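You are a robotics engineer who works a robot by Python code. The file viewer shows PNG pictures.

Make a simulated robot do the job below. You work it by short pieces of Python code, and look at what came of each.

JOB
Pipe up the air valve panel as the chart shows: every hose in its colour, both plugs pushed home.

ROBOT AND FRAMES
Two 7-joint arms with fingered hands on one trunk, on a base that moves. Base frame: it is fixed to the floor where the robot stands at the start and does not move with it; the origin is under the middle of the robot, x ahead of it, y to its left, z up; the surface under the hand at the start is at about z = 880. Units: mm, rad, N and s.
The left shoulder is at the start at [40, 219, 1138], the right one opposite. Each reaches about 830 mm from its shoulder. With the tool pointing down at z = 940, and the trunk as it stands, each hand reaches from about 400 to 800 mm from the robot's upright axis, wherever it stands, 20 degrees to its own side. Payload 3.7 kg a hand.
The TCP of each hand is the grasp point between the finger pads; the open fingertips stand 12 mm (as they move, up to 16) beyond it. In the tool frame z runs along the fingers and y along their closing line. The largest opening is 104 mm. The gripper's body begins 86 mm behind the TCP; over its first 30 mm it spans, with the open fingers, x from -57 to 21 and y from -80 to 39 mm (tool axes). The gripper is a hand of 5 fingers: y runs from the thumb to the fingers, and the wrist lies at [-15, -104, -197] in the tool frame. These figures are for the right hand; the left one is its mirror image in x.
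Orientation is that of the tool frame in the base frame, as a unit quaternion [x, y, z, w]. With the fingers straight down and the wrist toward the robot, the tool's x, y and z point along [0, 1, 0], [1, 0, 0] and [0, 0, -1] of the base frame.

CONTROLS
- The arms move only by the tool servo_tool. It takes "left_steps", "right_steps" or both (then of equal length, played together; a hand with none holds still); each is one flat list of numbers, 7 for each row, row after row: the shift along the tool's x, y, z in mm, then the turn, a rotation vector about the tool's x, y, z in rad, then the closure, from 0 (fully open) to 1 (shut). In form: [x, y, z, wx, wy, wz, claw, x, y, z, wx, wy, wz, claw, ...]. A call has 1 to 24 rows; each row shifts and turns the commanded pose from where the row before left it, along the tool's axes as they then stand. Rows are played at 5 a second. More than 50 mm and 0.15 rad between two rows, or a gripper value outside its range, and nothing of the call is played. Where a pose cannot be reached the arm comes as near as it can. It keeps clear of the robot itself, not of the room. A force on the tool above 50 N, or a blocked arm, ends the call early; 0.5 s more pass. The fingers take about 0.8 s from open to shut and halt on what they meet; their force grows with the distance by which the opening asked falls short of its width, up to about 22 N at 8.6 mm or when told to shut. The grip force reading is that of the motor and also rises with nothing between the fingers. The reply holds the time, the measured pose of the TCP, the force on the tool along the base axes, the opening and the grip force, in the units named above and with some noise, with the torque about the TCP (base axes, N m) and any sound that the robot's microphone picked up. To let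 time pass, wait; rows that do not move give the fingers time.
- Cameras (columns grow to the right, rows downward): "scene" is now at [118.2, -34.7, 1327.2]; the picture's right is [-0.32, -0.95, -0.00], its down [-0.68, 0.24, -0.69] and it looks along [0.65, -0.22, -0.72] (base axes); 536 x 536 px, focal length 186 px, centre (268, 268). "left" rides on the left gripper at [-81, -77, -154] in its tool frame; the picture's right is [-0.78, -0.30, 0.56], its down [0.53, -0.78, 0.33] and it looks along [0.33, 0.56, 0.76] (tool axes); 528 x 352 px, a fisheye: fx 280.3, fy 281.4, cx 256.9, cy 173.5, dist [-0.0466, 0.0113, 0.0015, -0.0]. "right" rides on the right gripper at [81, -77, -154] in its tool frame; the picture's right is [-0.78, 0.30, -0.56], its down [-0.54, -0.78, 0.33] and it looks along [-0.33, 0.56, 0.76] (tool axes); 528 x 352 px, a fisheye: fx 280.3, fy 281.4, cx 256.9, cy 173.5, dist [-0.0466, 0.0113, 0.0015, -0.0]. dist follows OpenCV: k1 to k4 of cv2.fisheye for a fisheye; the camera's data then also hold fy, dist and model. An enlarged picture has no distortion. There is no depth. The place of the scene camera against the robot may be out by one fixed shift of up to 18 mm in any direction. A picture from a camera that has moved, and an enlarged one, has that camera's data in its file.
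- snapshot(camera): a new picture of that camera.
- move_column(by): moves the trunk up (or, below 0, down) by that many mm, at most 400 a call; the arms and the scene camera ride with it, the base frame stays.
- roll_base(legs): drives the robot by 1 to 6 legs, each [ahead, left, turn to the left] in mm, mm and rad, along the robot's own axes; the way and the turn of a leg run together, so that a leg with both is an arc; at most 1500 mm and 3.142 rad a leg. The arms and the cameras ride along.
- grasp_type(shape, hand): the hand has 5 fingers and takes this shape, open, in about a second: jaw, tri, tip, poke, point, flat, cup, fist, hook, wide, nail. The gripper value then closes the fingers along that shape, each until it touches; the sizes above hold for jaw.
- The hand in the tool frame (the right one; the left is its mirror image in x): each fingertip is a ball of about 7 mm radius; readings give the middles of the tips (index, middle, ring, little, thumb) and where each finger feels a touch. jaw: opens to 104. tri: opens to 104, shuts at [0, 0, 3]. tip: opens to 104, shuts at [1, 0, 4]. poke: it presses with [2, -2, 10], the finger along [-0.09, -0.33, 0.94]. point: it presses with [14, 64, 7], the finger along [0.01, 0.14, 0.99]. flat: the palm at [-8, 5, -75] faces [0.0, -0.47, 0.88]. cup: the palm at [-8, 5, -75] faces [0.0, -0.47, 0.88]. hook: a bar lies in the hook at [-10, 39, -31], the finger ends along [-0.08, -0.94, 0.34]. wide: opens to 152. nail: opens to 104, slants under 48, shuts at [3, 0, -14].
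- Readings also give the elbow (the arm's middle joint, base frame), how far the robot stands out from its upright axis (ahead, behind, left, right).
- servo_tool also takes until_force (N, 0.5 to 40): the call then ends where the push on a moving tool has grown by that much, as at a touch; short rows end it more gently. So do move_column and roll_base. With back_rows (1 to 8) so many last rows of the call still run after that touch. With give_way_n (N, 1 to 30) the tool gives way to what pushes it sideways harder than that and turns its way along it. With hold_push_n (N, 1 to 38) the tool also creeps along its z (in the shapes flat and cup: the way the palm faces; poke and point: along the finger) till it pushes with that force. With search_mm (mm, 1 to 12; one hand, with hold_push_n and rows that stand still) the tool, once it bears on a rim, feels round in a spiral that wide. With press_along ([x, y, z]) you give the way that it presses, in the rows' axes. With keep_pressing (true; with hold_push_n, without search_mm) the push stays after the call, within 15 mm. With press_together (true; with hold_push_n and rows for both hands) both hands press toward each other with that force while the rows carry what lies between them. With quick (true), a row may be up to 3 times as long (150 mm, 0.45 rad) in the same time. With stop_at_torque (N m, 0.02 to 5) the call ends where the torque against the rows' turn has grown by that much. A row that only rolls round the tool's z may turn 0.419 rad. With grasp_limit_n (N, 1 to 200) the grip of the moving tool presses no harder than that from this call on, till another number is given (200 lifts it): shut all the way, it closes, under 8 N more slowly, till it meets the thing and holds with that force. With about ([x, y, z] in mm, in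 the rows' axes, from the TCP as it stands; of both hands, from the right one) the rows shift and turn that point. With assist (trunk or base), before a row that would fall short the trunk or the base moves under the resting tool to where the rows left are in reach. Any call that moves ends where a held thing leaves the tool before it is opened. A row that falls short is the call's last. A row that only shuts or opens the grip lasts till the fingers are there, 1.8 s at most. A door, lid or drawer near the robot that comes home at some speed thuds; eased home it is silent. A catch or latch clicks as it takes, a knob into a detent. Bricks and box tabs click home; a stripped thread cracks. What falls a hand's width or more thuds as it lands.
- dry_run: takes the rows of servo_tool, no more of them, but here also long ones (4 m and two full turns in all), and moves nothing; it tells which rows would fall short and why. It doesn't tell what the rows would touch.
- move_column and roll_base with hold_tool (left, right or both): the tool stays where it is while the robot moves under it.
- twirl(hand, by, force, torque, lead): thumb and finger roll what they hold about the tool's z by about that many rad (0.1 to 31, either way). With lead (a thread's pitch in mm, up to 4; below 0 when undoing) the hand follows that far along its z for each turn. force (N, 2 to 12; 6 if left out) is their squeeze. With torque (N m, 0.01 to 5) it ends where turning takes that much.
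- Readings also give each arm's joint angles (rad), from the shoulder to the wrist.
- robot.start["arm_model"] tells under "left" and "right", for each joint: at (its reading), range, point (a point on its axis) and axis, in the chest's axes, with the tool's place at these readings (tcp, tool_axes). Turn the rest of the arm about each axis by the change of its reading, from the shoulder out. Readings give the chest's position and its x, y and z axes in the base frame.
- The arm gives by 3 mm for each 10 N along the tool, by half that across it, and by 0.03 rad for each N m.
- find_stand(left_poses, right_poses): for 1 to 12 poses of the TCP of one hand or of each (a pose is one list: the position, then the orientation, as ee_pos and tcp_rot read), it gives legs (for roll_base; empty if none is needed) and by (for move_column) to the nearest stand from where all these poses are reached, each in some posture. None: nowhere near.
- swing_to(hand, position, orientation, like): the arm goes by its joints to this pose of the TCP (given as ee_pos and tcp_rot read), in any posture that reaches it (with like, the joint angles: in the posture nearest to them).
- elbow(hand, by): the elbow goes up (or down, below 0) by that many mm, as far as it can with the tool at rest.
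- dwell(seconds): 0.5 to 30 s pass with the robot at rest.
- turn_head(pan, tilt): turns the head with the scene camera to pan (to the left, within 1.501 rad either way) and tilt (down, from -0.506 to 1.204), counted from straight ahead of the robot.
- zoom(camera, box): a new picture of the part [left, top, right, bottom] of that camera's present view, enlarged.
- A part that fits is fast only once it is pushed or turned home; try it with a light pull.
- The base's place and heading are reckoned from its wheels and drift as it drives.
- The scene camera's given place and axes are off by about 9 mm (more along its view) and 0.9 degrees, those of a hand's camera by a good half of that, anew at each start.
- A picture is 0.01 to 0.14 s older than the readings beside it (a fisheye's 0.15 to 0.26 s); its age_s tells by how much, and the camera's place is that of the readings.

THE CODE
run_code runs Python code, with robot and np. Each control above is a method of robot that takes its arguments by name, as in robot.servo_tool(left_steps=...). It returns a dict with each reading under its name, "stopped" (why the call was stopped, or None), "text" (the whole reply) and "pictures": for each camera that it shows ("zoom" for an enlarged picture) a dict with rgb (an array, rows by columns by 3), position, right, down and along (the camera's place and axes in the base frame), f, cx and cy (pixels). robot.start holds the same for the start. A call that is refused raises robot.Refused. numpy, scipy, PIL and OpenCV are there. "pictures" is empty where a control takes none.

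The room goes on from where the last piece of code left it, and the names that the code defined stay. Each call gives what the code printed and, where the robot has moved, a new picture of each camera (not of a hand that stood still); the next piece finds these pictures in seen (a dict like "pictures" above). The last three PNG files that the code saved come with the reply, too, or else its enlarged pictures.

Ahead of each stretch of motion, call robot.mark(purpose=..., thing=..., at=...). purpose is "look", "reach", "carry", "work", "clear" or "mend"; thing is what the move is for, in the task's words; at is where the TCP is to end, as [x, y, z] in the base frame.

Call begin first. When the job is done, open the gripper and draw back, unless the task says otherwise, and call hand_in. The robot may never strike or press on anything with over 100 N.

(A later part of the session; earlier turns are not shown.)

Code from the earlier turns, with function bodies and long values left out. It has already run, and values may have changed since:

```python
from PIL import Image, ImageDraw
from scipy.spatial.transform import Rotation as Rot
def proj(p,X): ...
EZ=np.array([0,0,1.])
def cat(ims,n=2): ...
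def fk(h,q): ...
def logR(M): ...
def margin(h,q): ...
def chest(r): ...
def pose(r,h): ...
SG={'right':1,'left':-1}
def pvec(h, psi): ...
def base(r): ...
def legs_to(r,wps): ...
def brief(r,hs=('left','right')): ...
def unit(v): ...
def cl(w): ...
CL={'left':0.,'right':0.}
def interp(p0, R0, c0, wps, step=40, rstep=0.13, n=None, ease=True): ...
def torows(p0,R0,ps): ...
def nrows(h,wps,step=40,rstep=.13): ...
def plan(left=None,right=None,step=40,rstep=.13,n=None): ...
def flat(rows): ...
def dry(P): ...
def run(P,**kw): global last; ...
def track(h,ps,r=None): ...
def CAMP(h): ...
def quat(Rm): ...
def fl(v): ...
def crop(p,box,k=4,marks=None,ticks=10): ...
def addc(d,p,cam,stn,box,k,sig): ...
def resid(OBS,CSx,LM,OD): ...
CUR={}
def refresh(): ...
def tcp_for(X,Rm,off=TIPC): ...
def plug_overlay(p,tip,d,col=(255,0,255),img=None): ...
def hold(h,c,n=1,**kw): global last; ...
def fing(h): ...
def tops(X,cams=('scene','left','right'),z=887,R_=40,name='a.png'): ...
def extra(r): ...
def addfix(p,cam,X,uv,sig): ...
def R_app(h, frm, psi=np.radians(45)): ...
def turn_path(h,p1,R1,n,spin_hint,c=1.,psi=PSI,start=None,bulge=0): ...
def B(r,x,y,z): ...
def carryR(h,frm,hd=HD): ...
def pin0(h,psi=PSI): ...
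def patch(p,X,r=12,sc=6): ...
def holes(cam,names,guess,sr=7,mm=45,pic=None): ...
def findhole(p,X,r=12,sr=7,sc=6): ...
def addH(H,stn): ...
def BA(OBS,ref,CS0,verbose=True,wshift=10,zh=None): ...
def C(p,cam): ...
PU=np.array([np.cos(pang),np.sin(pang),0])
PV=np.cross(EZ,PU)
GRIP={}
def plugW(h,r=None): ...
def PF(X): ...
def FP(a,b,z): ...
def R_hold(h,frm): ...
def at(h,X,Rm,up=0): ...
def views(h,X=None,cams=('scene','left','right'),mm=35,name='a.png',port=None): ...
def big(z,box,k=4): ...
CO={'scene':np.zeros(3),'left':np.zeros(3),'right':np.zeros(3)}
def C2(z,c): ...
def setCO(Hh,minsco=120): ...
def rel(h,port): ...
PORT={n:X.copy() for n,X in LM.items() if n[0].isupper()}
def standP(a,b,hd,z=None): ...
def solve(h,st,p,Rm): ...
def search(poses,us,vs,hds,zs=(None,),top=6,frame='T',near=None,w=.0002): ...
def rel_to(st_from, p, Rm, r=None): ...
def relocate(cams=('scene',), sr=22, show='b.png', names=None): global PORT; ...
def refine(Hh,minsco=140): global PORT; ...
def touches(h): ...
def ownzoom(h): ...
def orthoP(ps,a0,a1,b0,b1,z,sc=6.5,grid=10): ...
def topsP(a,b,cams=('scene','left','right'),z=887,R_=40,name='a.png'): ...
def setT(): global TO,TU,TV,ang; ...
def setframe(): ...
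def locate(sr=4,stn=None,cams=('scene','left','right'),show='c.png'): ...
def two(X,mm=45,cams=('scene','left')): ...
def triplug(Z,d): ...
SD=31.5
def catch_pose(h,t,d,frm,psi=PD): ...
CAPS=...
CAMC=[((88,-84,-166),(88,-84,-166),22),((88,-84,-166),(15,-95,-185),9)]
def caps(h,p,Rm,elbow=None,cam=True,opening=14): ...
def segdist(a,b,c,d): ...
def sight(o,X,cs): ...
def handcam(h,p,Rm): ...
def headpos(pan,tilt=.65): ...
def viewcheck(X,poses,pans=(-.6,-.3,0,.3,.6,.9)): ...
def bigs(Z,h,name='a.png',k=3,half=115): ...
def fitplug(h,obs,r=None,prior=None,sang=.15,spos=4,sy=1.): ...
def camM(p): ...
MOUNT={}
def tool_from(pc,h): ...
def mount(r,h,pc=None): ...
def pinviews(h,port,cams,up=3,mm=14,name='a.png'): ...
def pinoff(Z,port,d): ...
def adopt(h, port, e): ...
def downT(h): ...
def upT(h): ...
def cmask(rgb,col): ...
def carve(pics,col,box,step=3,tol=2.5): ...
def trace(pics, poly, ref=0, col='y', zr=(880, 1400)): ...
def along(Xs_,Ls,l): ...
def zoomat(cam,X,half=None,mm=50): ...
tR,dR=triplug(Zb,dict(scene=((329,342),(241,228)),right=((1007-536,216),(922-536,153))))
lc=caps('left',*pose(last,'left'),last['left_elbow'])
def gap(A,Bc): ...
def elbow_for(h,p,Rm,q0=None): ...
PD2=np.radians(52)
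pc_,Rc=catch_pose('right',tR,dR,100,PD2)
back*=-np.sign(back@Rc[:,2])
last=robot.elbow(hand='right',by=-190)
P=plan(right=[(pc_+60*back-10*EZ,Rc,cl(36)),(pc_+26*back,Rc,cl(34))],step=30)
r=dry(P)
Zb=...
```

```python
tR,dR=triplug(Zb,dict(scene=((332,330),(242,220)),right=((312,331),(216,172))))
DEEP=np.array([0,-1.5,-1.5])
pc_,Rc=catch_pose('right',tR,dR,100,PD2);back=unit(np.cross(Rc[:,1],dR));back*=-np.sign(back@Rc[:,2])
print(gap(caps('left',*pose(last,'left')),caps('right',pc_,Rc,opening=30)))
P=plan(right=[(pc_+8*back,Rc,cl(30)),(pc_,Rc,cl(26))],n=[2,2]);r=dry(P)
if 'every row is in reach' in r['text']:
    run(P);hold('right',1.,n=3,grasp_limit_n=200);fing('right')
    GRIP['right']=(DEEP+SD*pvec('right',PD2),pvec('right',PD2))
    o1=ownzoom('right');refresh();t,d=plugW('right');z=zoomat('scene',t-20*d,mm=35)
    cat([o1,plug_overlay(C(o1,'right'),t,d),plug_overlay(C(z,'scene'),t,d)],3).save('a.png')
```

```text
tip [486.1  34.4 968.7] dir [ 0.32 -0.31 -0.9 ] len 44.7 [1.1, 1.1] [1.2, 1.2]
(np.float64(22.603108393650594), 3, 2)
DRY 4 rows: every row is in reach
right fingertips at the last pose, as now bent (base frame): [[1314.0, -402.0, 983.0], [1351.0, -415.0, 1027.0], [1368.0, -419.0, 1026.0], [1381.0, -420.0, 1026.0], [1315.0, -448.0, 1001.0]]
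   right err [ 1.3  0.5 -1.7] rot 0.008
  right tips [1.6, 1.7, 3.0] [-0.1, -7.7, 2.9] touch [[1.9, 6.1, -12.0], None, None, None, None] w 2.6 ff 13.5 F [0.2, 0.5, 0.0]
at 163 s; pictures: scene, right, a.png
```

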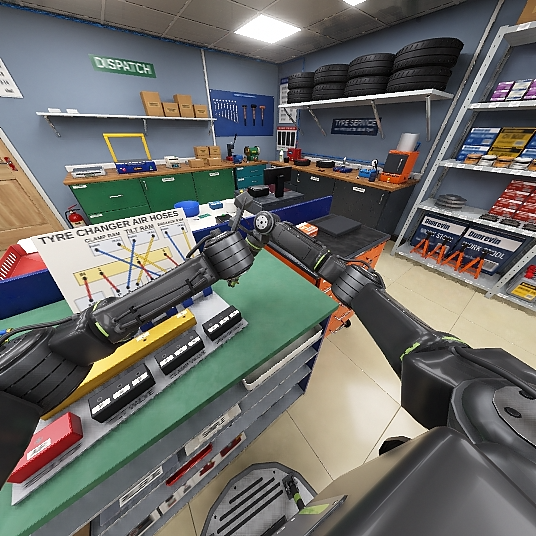

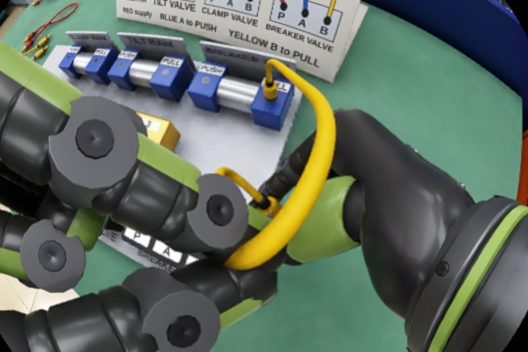

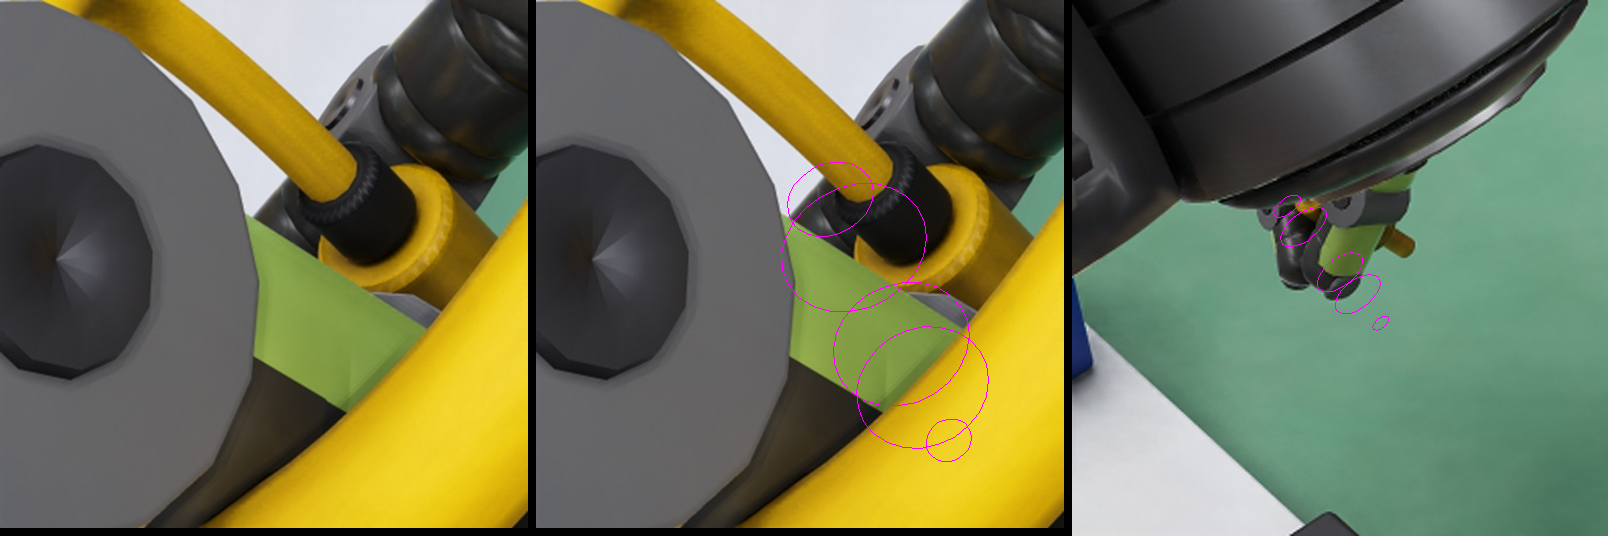

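```python
p,Rm=pose(last,'right')
robot.mark(purpose='mend',thing='yellow hose, hanging plug',at=fl(p+3*back))
hold('right',cl(28))
run(plan(right=[(p+4*back,Rc,cl(28))],n=[3]));fing('right')
o1=ownzoom('right');refresh();t,d=plugW('right');z=zoomat('scene',tR-20*dR,mm=35)
cat([o1,plug_overlay(C(o1,'right'),tR,dR),plug_overlay(C(z,'scene'),tR,dR)],3).save('a.png')
```

```text
right err [ 0.4 -0.1  0.4] rot 0.007
  right tips [0.6, 20.5, 3.6] [0.3, -22.7, 3.3] touch None w 28.0 ff 0.1 F [-0.9, 0.5, -0.2]
at 166 s; pictures: scene, right, a.png
```

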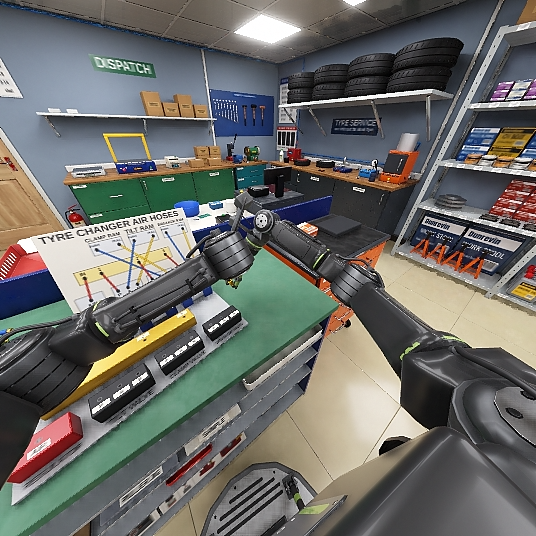

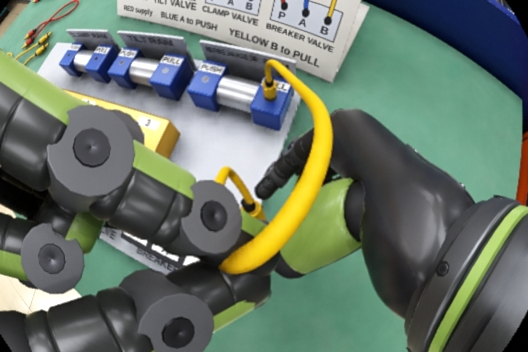

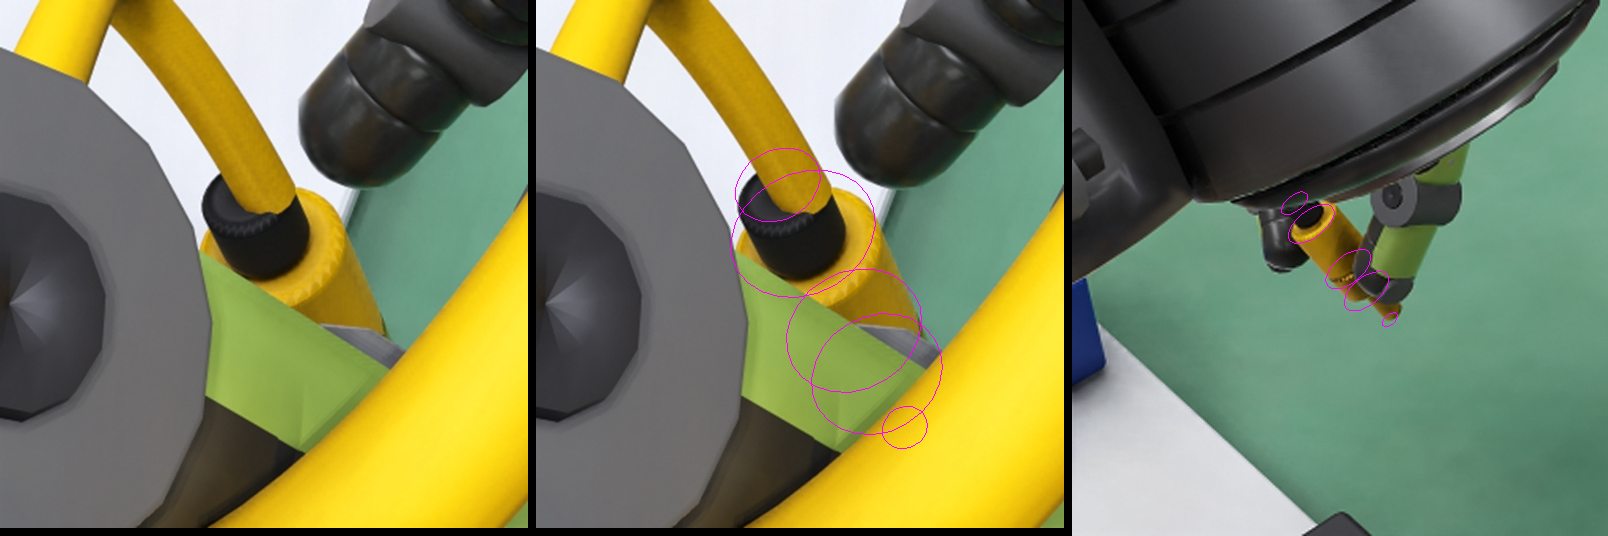

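```python
for c in CO: CO[c]=np.zeros(3)
def depth(h,g=None):
    t,d=g or GRIP[h];tc=np.array([.6*SG[h],0,3.8]);n=unit(np.cross([0,1.,0],d));n*=np.sign(n[2])
    dl=(t-tc)@n;s_=(t-tc)@d;y=(t-s_*d)[1]
    print('  ',h,'depth offset %.1f (+ is outward), grip %.1f from tip, y %.1f'%(dl,s_,y));return dl,s_,y,n
fitplug('right',[(o1,'right',38,(274,246)),(o1,'right',46.5,(251,205)),(z,'scene',.7,(1392-1072,313)),(z,'scene',38,(1312-1072,222))],sy=10)
depth('right')
p,Rm=pose(last,'right');print(mount(last,'right',o1))
depth('left',(np.array([18.2,-3.2,19.7]),unit([19.4,-.9,22.9])))
```

```text
right tip [-20.2  -3.   19.2] centre [ 3.7 -2.8  1. ] y0 -1.1 psi 52.8 side -0.4 res/sigma [-0.2 -0.5 -0.5 -1.3 -0.1 -0.   1.2  0.2]
   right depth offset -0.3 (+ is outward), grip 25.9 from tip, y -2.8
(array([  83.2,  -77.8, -154.5]), '[-0.0008 -0.0026  0.0016]')
   left depth offset -4.1 (+ is outward), grip 24.4 from tip, y -2.5
at 166 s; pictures: none, as the robot has not moved
```

```python
for h in MOUNT: MOUNT[h]=(np.array([81.*SG[h],-77.4,-153.6]),MOUNT[h][1]@Rot.from_rotvec([.0008,0,-.002] if h=='right' else [-.0005,0,0]).as_matrix())
def sync():
    refresh()
    for h in('left','right'):
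        p,Rm=tool_from(CUR[h],h);last.setdefault(h+'_raw',(last[h+'_ee_pos'],last[h+'_tcp_rot']));last[h+'_ee_pos']=fl(p);last[h+'_tcp_rot']=quat(Rm)
_run=run;_hold=hold
def run(P,quiet=False,**kw):
    global last
    rows={h:torows(*pose(last,h),ps) for h,ps in P.items()};N=len(list(rows.values())[0])
    for i in range(0,N,24):
        last=robot.servo_tool(**{h+'_steps':flat(r[i:i+24]) for h,r in rows.items()},**kw)
        for h in rows: CL[h]=rows[h][min(N,i+24)-1][6]
        if extra(last): print('  >>',extra(last))
        if last['stopped']: break
    sync()
    for h,ps in P.items():
        p,Rm=pose(last,h);e=p-ps[-1][0]
        if not quiet: print('  ',h,'err',np.array([e@PU,e@PV,e[2]]),'rot %.3f'%np.linalg.norm(logR(Rm.T@ps[-1][1])))
    return last
def hold(h,c,n=1,**kw):
    _hold(h,c,n,**kw);sync();return last
sync()
fitplug('right',[(o1,'right',38,(274,246)),(o1,'right',46.5,(251,205)),(z,'scene',.7,(1392-1072,313)),(z,'scene',38,(1312-1072,222))],sy=10)
dl,s_,y,n=depth('right')
p,Rm=pose(last,'right')
for f in(0,4): print(proj(C(o1,'right'),p+Rm@np.array(last['right_fingertips'][f])))
```

```text
right tip [-22.4  -2.6  19.6] centre [ 1.5 -2.3  1.5] y0 -1.1 psi 52.9 side -0.6 res/sigma [-0.4 -0.5 -0.7 -1.3 -0.1 -0.   1.1  0.1]
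   right depth offset -1.3 (+ is outward), grip 27.9 from tip, y -2.4
[357.4 105.4]
[223.7 488.8]
at 166 s; pictures: none, as the robot has not moved
```

```python
hold('right',1.,n=3,grasp_limit_n=200);fing('right')
o1=ownzoom('right');t,d=plugW('right');z=zoomat('scene',t-20*d,mm=35)
cat([o1,plug_overlay(C(o1,'right'),t,d),plug_overlay(C(z,'scene'),t,d)],3).save('a.png')
```

```text
right tips [1.1, 10.2, 4.3] [-0.1, -9.9, 2.5] touch [[1.0, 7.5, 2.7], None, None, None, [0.3, -5.9, 2.5]] w 8.6 ff 22.4 F [0.3, 1.3, -0.9]
at 167 s; pictures: scene, right, a.png
```

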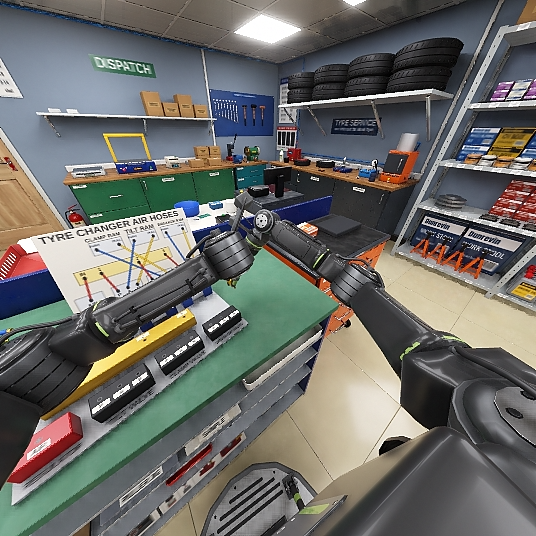

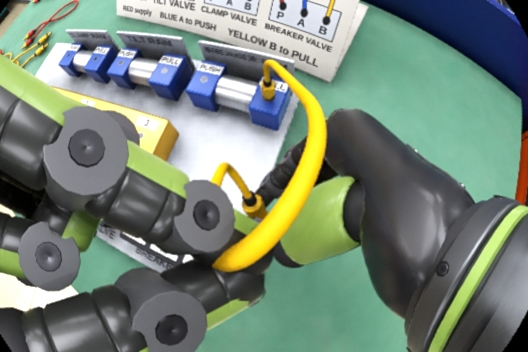

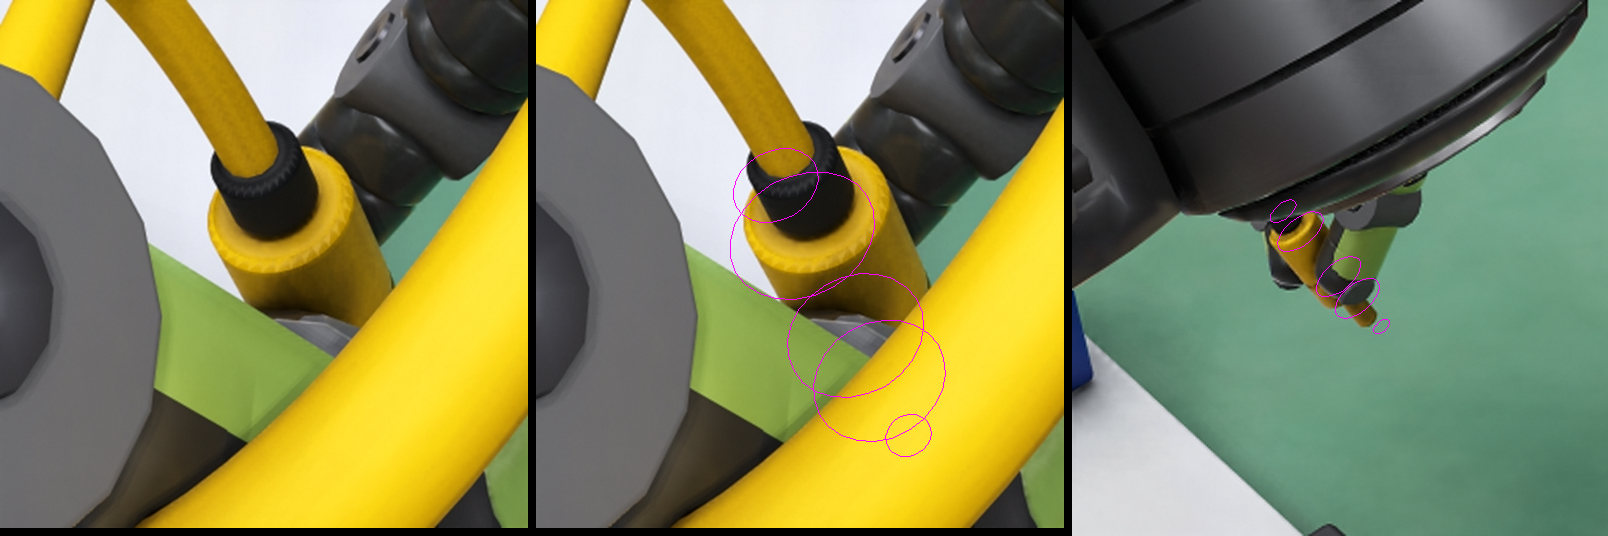

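```python
fitplug('right',[(o1,'right',38,(282,208)),(o1,'right',46.5,(256,160)),(z,'scene',.7,(1367-1072,320)),(z,'scene',38,(1294-1072,230))],sy=1);depth('right')
for fr_,pos,fl_ in((70,FP(290,20,1000),-85),(85,FP(290,20,1000),-85),(55,FP(290,40,1000),-95)):
    print(fr_,PF(pos));viewcheck(PORT['B3']+3*EZ,{'right':at('right',PORT['B3'],R_hold('right',fr_),3),'left':(pos,R_app('left',fl_,np.radians(55)))})
```

```text
right tip [-21.4   2.2  19.1] centre [2.3 1.  0.8] y0 0.5 psi 52.2 side 2.3 res/sigma [-0.3 -0.  -0.4 -0.1  0.1  0.1  0.3 -0.3]
   right depth offset -1.4 (+ is outward), grip 26.9 from tip, y 1.1
70 [ 290.   20. 1000.]
  margins {'right': ('0.65', '0'), 'left': ('0.31', '0')}
  scene sight by pan {-0.6: -1.1, -0.3: -1.0, 0: -0.4, 0.3: 0.7, 0.6: 1.8, 0.9: 2.9}
  cam right px [265.7 240. ] sight -3.9 az 116 el 62 dist 216
  cam left px [364.8 261.4] sight 8.9 az 16 el 44 dist 317
  hand gap 126
85 [ 290.   20. 1000.]
  margins {'right': ('0.86', '0'), 'left': ('0.31', '0')}
  scene sight by pan {-0.6: 0.7, -0.3: 1.2, 0: 2.2, 0.3: 3.3, 0.6: 4.5, 0.9: 5.5}
  cam right px [265.7 240. ] sight -3.9 az 131 el 62 dist 216
  cam left px [364.8 261.4] sight 11.6 az 16 el 44 dist 317
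  hand gap 130
55 [ 290.   40. 1000.]
  margins {'right': ('0.49', '0'), 'left': ('0.44', '0')}
  scene sight by pan {-0.6: -1.0, -0.3: -1.4, 0: -1.4, 0.3: -0.8, 0.6: 0.2, 0.9: 1.2}
  cam right px [265.7 240. ] sight -3.9 az 101 el 62 dist 216
  cam left px [365.9 256.1] sight 8.0 az 7 el 43 dist 321
  hand gap 129
at 167 s; pictures: none, as the robot has not moved
```

```python
p,Rm=pose(last,'left');zt=Rm[:,2]
robot.mark(purpose='clear',thing='yellow hose',at=fl(FP(290,20,1000)))
hold('left',cl(24))
hz=unit(zt*[1,1,0])
run(plan(left=[(p-25*zt,Rm,cl(24)),(p-50*zt-50*hz,Rm,cl(24))],step=20));fing('right')
cat([zoomat(c,FP(450,70,1050),mm=150) for c in('scene','left')],3).save('a.png')
```

```text
left err [ 0.6  1.3 -7.2] rot 0.019
  right tips [2.2, 6.1, 3.0] [1.9, -15.9, 4.3] touch [[1.0, 2.4, 2.8], None, None, None, [2.5, -10.8, 3.2]] w 7.5 ff 21.9 F [-7.4, -2.3, 11.0]
at 175 s; pictures: scene, right, left, a.png
```

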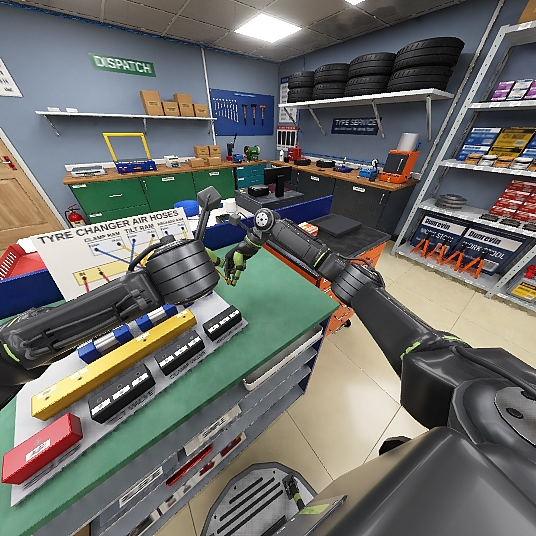

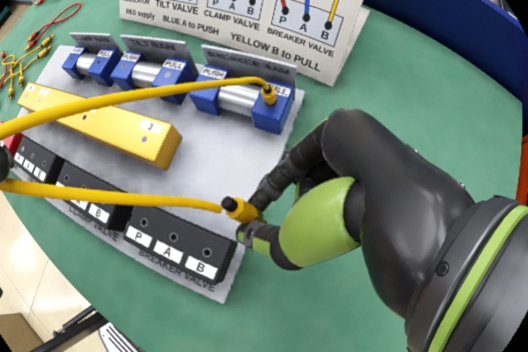

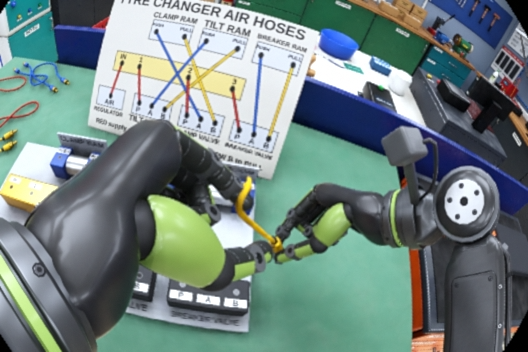

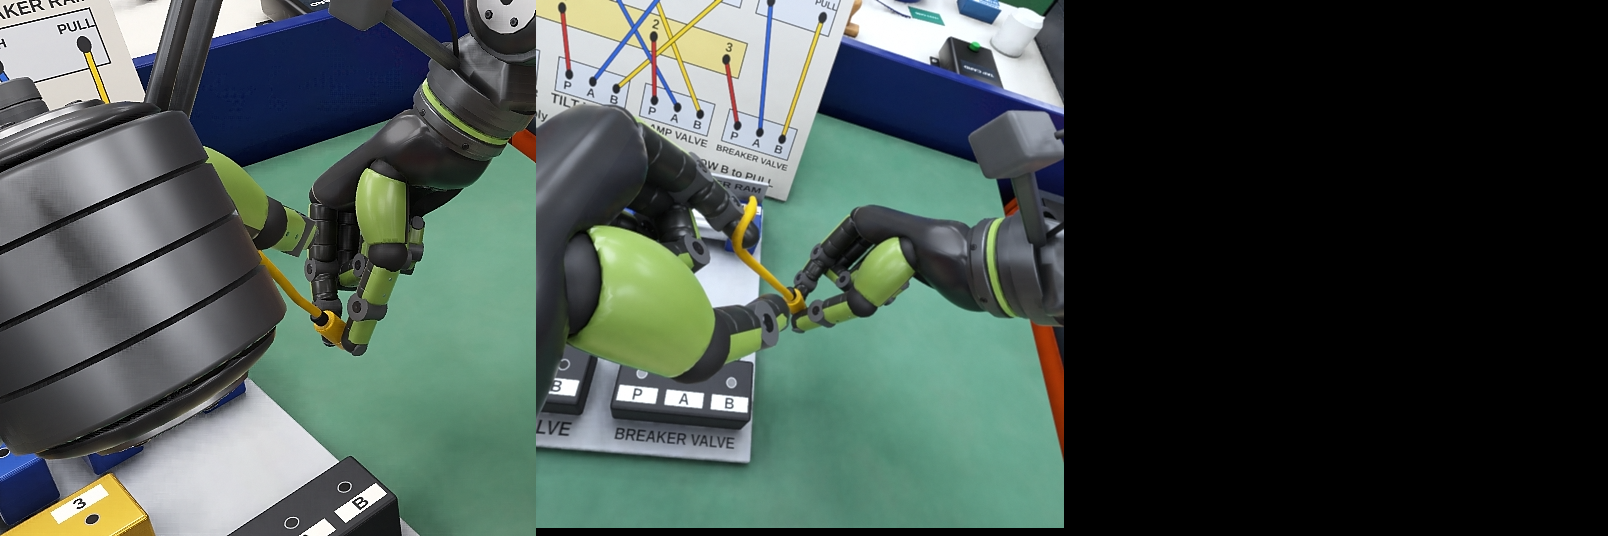

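```python
import inspect
print(brief(last))
```

```text
t 172.1 stopped None base T [ 725.7 -312.4] hd 80.0 chest z 1209.1
  left T [ 903.5  159.9 1141.7] F [6.2, 7.9, -15.3] w 23.7 ff 0.0 q [ 1.37  0.13 -1.21  1.96  0.43 -1.84  2.39]
  right T [ 963.5  225.7 1000.5] F [-7.4, -2.3, 11.0] w 7.5 ff 21.9 q [ 1.18  0.52 -0.85  1.13  1.5  -1.47  0.34]
None
at 175 s; pictures: none, as the robot has not moved
```

```python
refresh()
for h in('left','right'): fing(h); print(PF(pose(last,h)[0])); print(pose(last,h)[1])
pL,RL=pose(last,'left')
print([PF(pL+RL@np.array(t)) if False else PF(np.array(t)) for t in last['left_fingertips']])
z=zoomat('scene',pL-40*EZ,mm=220)
Image.fromarray(z['rgb']).resize((900,900)).save('a.png')
Image.fromarray(CUR['left']['rgb']).resize((1056,704)).save('b.png')
Image.fromarray(CUR['right']['rgb']).resize((1056,704)).save('c.png')
```

```text
left tips [1.4, 24.3, 5.0] [-0.7, -19.9, 3.1] touch None w 23.7 ff 0.0 F [6.2, 7.9, -15.3]
[ 408.1   -8.2 1141.7]
[[-0.6 -0.3  0.7]
 [-0.2  1.   0.2]
 [-0.8 -0.  -0.6]]
  right tips [2.2, 6.1, 3.0] [1.9, -15.9, 4.3] touch [[1.0, 2.4, 2.8], None, None, None, [2.5, -10.8, 3.2]] w 7.5 ff 21.9 F [-7.4, -2.3, 11.0]
[ 477.3   48.  1000.5]
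[[-0.8 -0.  -0.6]
 [ 0.2  0.9 -0.3]
 [ 0.5 -0.3 -0.8]]
[array([-862.9,  417.9,    5. ]), array([-854. ,  390.4,  -48. ]), array([-836.7,  388.2,  -55.8]), array([-827.1,  387.8,  -62.2]), array([-862.5,  373.7,    3.1])]
at 181 s; pictures: a.png, b.png, c.png
```

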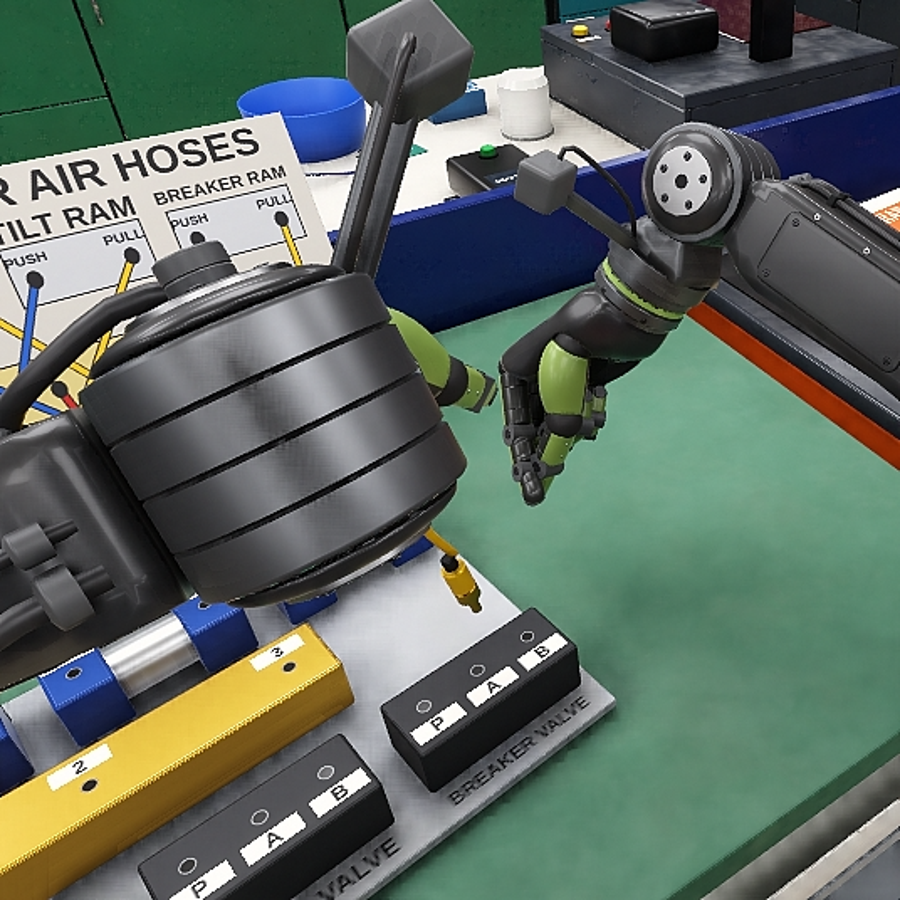

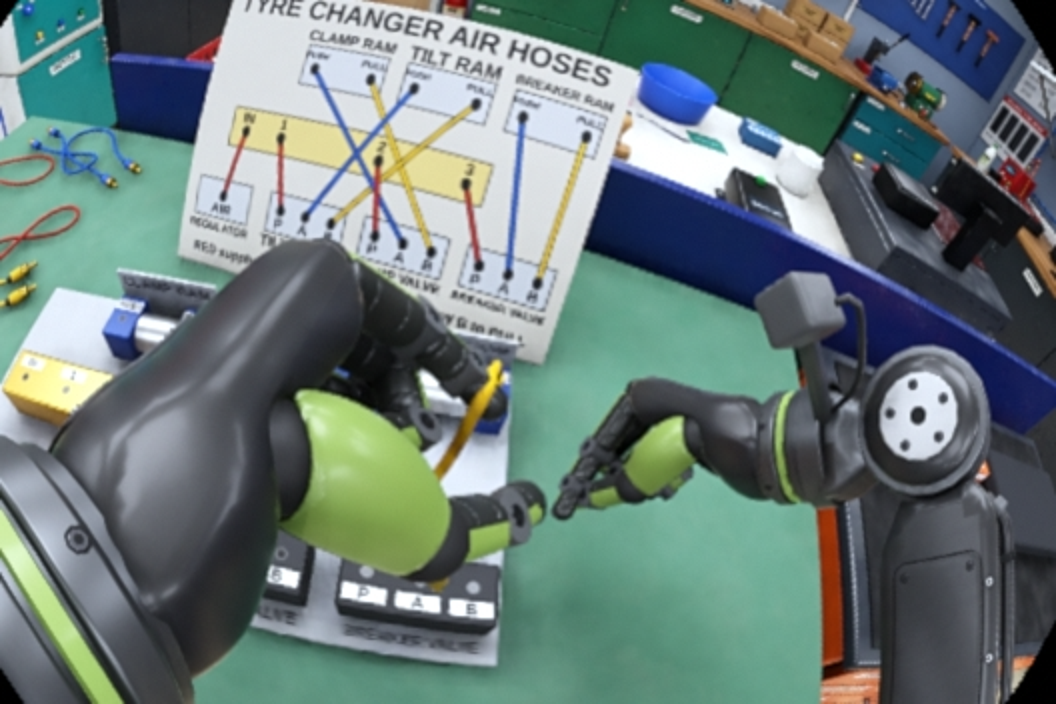

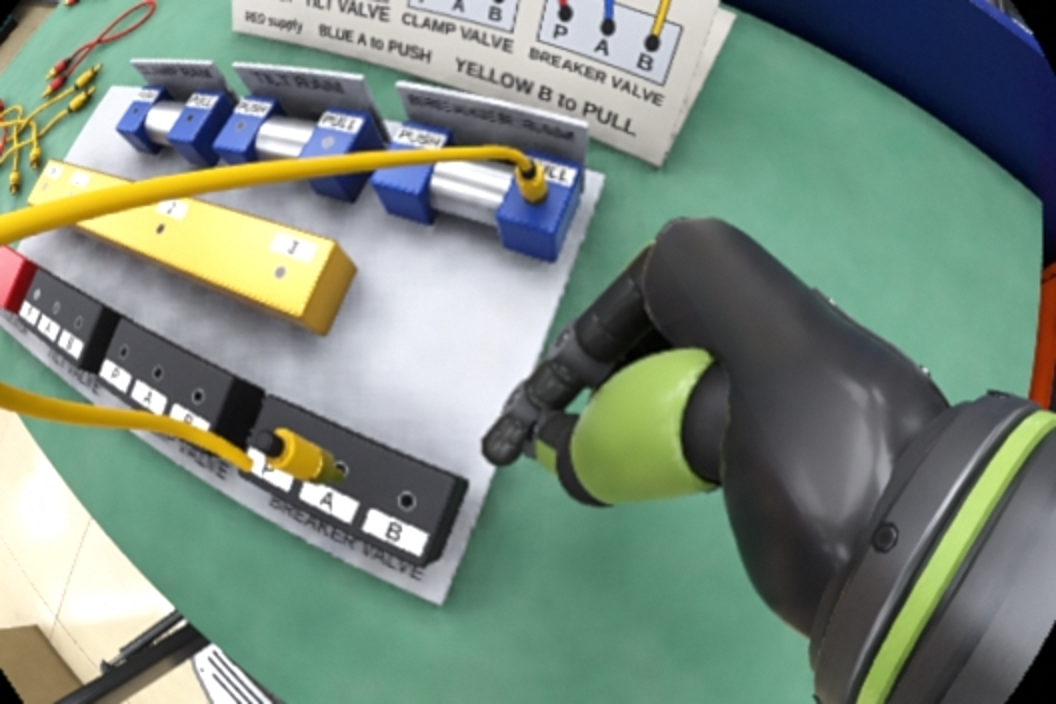

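```python
last=robot.dwell(seconds=1.0); sync()
brief(last)
for h in('left','right'): fing(h)
refresh()
X=FP(410,-5,1000)
Z={c:zoomat(c,X,mm=70) for c in('scene','right')}
for c in Z: print(c,Z[c]['rgb'].shape)
cat([Image.fromarray(Z[c]['rgb']) for c in Z],2).save('a.png')
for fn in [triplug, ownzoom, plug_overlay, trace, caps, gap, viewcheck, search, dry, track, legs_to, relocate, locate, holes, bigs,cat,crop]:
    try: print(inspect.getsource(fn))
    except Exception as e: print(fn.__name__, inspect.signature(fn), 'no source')
```

```text
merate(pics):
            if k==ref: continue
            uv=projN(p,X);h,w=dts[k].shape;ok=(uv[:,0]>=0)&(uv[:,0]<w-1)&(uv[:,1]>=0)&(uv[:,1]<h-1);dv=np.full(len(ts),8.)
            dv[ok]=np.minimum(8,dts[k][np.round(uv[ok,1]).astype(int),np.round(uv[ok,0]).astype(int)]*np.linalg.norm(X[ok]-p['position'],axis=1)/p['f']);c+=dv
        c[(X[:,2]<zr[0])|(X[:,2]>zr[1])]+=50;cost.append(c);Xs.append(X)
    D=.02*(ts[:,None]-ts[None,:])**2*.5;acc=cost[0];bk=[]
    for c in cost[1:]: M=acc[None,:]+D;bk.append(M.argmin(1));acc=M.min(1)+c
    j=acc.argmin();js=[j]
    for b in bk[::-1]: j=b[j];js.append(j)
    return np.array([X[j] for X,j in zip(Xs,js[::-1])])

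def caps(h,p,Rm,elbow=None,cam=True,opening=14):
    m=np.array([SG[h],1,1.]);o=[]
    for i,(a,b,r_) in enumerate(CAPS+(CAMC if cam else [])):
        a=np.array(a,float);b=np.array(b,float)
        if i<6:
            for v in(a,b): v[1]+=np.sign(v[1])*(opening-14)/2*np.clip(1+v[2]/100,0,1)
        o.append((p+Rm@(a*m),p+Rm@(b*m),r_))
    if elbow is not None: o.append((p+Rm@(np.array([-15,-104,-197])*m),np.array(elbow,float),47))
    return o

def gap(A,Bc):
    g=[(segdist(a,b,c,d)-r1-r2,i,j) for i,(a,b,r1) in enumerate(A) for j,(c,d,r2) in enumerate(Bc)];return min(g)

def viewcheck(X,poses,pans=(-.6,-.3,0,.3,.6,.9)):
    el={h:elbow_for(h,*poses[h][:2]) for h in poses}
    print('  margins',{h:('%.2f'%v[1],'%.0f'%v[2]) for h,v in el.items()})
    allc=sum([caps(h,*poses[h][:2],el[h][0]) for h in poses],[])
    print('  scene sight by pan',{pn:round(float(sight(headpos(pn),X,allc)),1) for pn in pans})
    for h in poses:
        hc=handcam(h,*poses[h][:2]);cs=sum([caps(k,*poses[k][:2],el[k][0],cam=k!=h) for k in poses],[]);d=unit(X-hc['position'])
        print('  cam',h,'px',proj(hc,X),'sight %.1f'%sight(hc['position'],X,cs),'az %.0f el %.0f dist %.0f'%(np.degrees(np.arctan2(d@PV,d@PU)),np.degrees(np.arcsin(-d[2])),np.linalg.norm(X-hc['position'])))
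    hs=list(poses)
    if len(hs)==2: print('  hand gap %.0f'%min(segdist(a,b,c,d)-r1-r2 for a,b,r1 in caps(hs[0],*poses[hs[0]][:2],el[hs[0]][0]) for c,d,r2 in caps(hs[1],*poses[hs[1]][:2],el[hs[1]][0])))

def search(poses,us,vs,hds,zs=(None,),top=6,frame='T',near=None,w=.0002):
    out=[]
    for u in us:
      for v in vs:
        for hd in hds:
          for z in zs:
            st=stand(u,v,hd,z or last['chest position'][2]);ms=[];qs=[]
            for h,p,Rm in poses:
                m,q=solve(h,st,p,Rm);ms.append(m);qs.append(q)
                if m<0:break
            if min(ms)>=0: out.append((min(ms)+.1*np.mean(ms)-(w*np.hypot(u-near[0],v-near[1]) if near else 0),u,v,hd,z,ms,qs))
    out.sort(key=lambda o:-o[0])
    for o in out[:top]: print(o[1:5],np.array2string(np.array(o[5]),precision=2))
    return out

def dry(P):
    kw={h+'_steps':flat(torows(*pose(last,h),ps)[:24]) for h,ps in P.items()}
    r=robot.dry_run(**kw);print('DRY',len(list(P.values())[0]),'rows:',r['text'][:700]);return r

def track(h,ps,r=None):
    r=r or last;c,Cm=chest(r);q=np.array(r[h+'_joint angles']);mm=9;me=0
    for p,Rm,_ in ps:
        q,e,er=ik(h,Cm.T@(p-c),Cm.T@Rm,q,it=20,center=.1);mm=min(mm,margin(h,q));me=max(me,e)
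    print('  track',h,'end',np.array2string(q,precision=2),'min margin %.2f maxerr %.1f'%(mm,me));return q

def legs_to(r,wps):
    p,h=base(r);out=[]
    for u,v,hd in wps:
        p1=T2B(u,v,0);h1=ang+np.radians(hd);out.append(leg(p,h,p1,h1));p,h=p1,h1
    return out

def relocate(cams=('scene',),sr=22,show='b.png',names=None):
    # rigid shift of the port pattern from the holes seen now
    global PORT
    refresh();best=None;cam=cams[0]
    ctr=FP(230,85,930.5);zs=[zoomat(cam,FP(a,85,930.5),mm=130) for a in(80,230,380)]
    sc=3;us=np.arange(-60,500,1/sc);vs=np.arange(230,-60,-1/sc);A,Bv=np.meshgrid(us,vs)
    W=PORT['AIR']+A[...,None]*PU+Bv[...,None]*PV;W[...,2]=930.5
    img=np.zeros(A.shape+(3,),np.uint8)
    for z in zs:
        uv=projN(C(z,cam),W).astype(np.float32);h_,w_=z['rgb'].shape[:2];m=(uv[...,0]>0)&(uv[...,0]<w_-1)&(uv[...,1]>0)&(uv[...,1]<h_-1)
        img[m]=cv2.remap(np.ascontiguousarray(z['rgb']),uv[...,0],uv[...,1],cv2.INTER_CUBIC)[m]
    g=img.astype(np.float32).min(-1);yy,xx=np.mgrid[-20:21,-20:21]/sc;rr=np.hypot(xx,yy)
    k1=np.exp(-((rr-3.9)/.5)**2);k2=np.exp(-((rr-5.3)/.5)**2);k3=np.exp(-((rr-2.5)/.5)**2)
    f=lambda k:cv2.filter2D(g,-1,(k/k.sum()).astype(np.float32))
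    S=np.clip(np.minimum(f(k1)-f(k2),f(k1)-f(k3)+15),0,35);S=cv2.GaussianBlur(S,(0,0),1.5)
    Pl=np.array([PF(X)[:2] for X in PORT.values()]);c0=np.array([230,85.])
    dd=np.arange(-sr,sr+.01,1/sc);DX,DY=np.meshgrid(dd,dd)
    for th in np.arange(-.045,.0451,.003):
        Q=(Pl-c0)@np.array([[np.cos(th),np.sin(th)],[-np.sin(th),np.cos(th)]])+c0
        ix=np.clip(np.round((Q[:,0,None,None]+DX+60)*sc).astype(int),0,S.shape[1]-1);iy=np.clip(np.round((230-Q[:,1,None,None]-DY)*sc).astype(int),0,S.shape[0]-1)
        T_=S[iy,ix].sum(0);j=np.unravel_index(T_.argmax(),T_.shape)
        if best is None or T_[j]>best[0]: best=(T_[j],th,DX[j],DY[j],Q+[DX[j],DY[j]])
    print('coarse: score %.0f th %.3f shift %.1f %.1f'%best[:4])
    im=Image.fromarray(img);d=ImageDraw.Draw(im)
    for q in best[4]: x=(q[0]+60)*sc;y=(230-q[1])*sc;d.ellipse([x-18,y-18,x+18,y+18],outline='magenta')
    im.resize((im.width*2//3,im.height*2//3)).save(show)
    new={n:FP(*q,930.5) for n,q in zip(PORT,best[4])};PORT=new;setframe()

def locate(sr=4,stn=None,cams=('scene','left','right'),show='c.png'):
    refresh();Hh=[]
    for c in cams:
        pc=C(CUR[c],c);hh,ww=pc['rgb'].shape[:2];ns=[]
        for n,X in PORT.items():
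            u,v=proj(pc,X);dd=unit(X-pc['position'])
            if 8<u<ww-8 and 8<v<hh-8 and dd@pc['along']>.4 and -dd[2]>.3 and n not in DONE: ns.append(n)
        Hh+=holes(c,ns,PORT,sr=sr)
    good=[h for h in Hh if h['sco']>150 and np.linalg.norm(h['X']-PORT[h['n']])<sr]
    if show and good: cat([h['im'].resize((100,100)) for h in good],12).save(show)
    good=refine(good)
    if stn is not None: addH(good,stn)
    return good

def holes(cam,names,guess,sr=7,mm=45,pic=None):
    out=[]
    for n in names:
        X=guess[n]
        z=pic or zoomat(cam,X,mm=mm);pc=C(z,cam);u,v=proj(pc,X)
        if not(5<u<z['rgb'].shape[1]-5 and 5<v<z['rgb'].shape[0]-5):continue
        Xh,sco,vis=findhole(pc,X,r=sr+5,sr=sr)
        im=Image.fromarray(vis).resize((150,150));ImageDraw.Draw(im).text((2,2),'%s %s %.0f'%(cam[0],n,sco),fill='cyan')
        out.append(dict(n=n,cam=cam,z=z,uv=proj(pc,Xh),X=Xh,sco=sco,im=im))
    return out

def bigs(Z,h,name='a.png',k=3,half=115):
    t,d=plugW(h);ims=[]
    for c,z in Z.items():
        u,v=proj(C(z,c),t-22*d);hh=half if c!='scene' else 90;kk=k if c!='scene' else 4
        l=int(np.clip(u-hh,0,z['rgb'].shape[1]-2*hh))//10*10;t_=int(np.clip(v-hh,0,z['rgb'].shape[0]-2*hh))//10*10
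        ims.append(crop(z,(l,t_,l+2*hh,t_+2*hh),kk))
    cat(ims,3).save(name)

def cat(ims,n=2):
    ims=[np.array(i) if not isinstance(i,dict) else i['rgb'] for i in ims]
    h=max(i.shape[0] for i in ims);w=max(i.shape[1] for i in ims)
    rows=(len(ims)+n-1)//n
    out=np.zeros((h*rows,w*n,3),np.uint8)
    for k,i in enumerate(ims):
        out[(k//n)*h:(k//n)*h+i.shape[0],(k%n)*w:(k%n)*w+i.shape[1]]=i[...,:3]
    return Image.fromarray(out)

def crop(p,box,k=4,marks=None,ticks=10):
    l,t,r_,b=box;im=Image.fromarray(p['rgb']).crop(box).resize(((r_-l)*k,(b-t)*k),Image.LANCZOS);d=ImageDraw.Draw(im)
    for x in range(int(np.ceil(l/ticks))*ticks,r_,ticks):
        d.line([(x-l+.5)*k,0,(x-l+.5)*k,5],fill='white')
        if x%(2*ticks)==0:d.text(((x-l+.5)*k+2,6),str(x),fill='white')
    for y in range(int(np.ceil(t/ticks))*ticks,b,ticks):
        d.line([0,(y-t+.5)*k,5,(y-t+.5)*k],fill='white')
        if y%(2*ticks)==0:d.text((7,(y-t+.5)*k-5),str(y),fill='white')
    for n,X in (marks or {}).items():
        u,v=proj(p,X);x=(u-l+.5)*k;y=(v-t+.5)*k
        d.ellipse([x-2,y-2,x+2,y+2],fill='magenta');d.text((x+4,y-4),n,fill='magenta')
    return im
at 186 s; pictures: scene, right, left, a.png
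```

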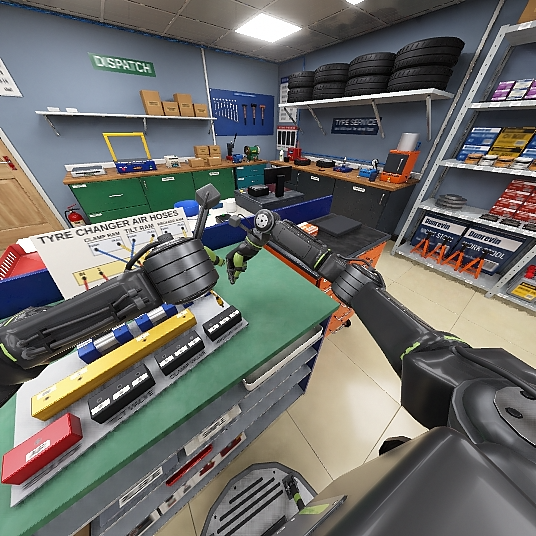

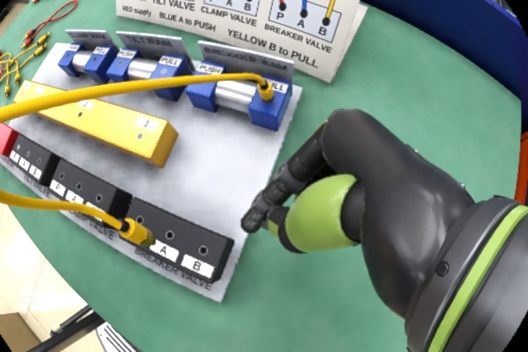

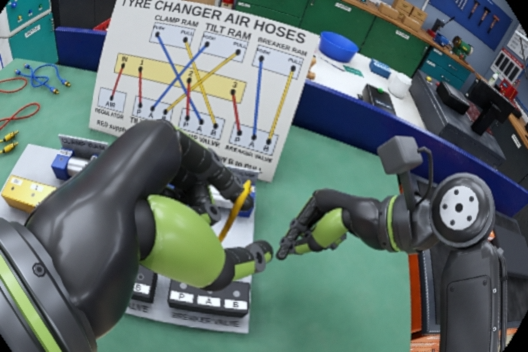

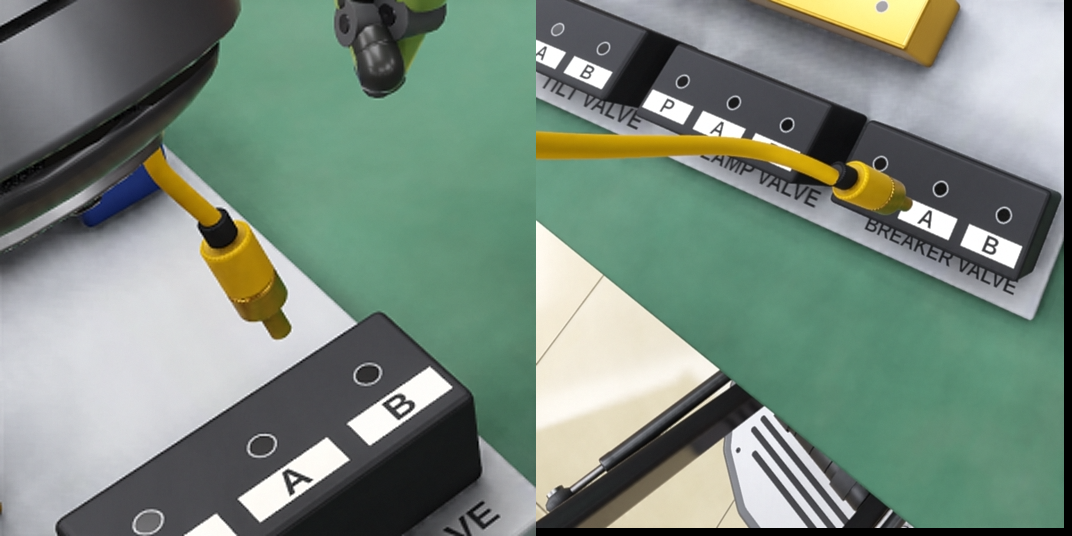

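```python
brief(last)
for h in('left','right'): fing(h)
print(CAPS,CAMC)
refresh()
X=FP(400,0,975)
Z={c:zoomat(c,X,mm=45) for c in('scene','right')}
cat([crop(Z[c],(0,0,520,520),1,ticks=25) for c in Z],2).save('a.png')
```

```text
t 186.2 stopped None base T [ 725.7 -312.4] hd 80.0 chest z 1207.6
  left T [ 901.9  161.5 1146.8] F [2.3, 7.0, -9.0] w 23.8 ff 0.0 q [ 1.4   0.13 -1.22  1.97  0.44 -1.85  2.4 ]
  right T [965.5 224.9 995.9] F [1.0, 0.8, 0.6] w 0.0 ff 22.5 q [ 1.17  0.53 -0.85  1.14  1.49 -1.46  0.34]
  left tips [-0.2, 19.4, 3.8] [-0.7, -19.9, 3.1] touch None w 23.8 ff 0.0 F [2.3, 7.0, -9.0]
  right tips [4.1, -9.9, -1.8] [-6.9, 5.9, -2.7] touch None w 0.0 ff 22.5 F [1.0, 0.8, 0.6]
[((0, -12, 3), (0, -22, -22), 8.5), ((0, -22, -22), (2, -35, -50), 10), ((2, -35, -50), (3, -45, -95), 18), ((0, 11, 4), (0, 18, -20), 8), ((0, 18, -20), (0, 25, -48), 9), ((0, 25, -48), (5, 22, -95), 11), ((-10, 28, -45), (-10, 5, -40), 9), ((-27, 28, -48), (-26, 3, -46), 9), ((-45, 25, -58), (-38, 0, -55), 9), ((-10, 28, -45), (-12, 20, -95), 10), ((-27, 28, -48), (-28, 20, -95), 10), ((-45, 25, -58), (-46, 18, -95), 10), ((-35, 8, -105), (-30, -60, -140), 24), ((0, 8, -105), (0, -60, -140), 24), ((-15, -70, -150), (-15, -104, -197), 42)] [((88, -84, -166), (88, -84, -166), 22), ((88, -84, -166), (15, -95, -185), 9)]
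at 186 s; pictures: a.png
```

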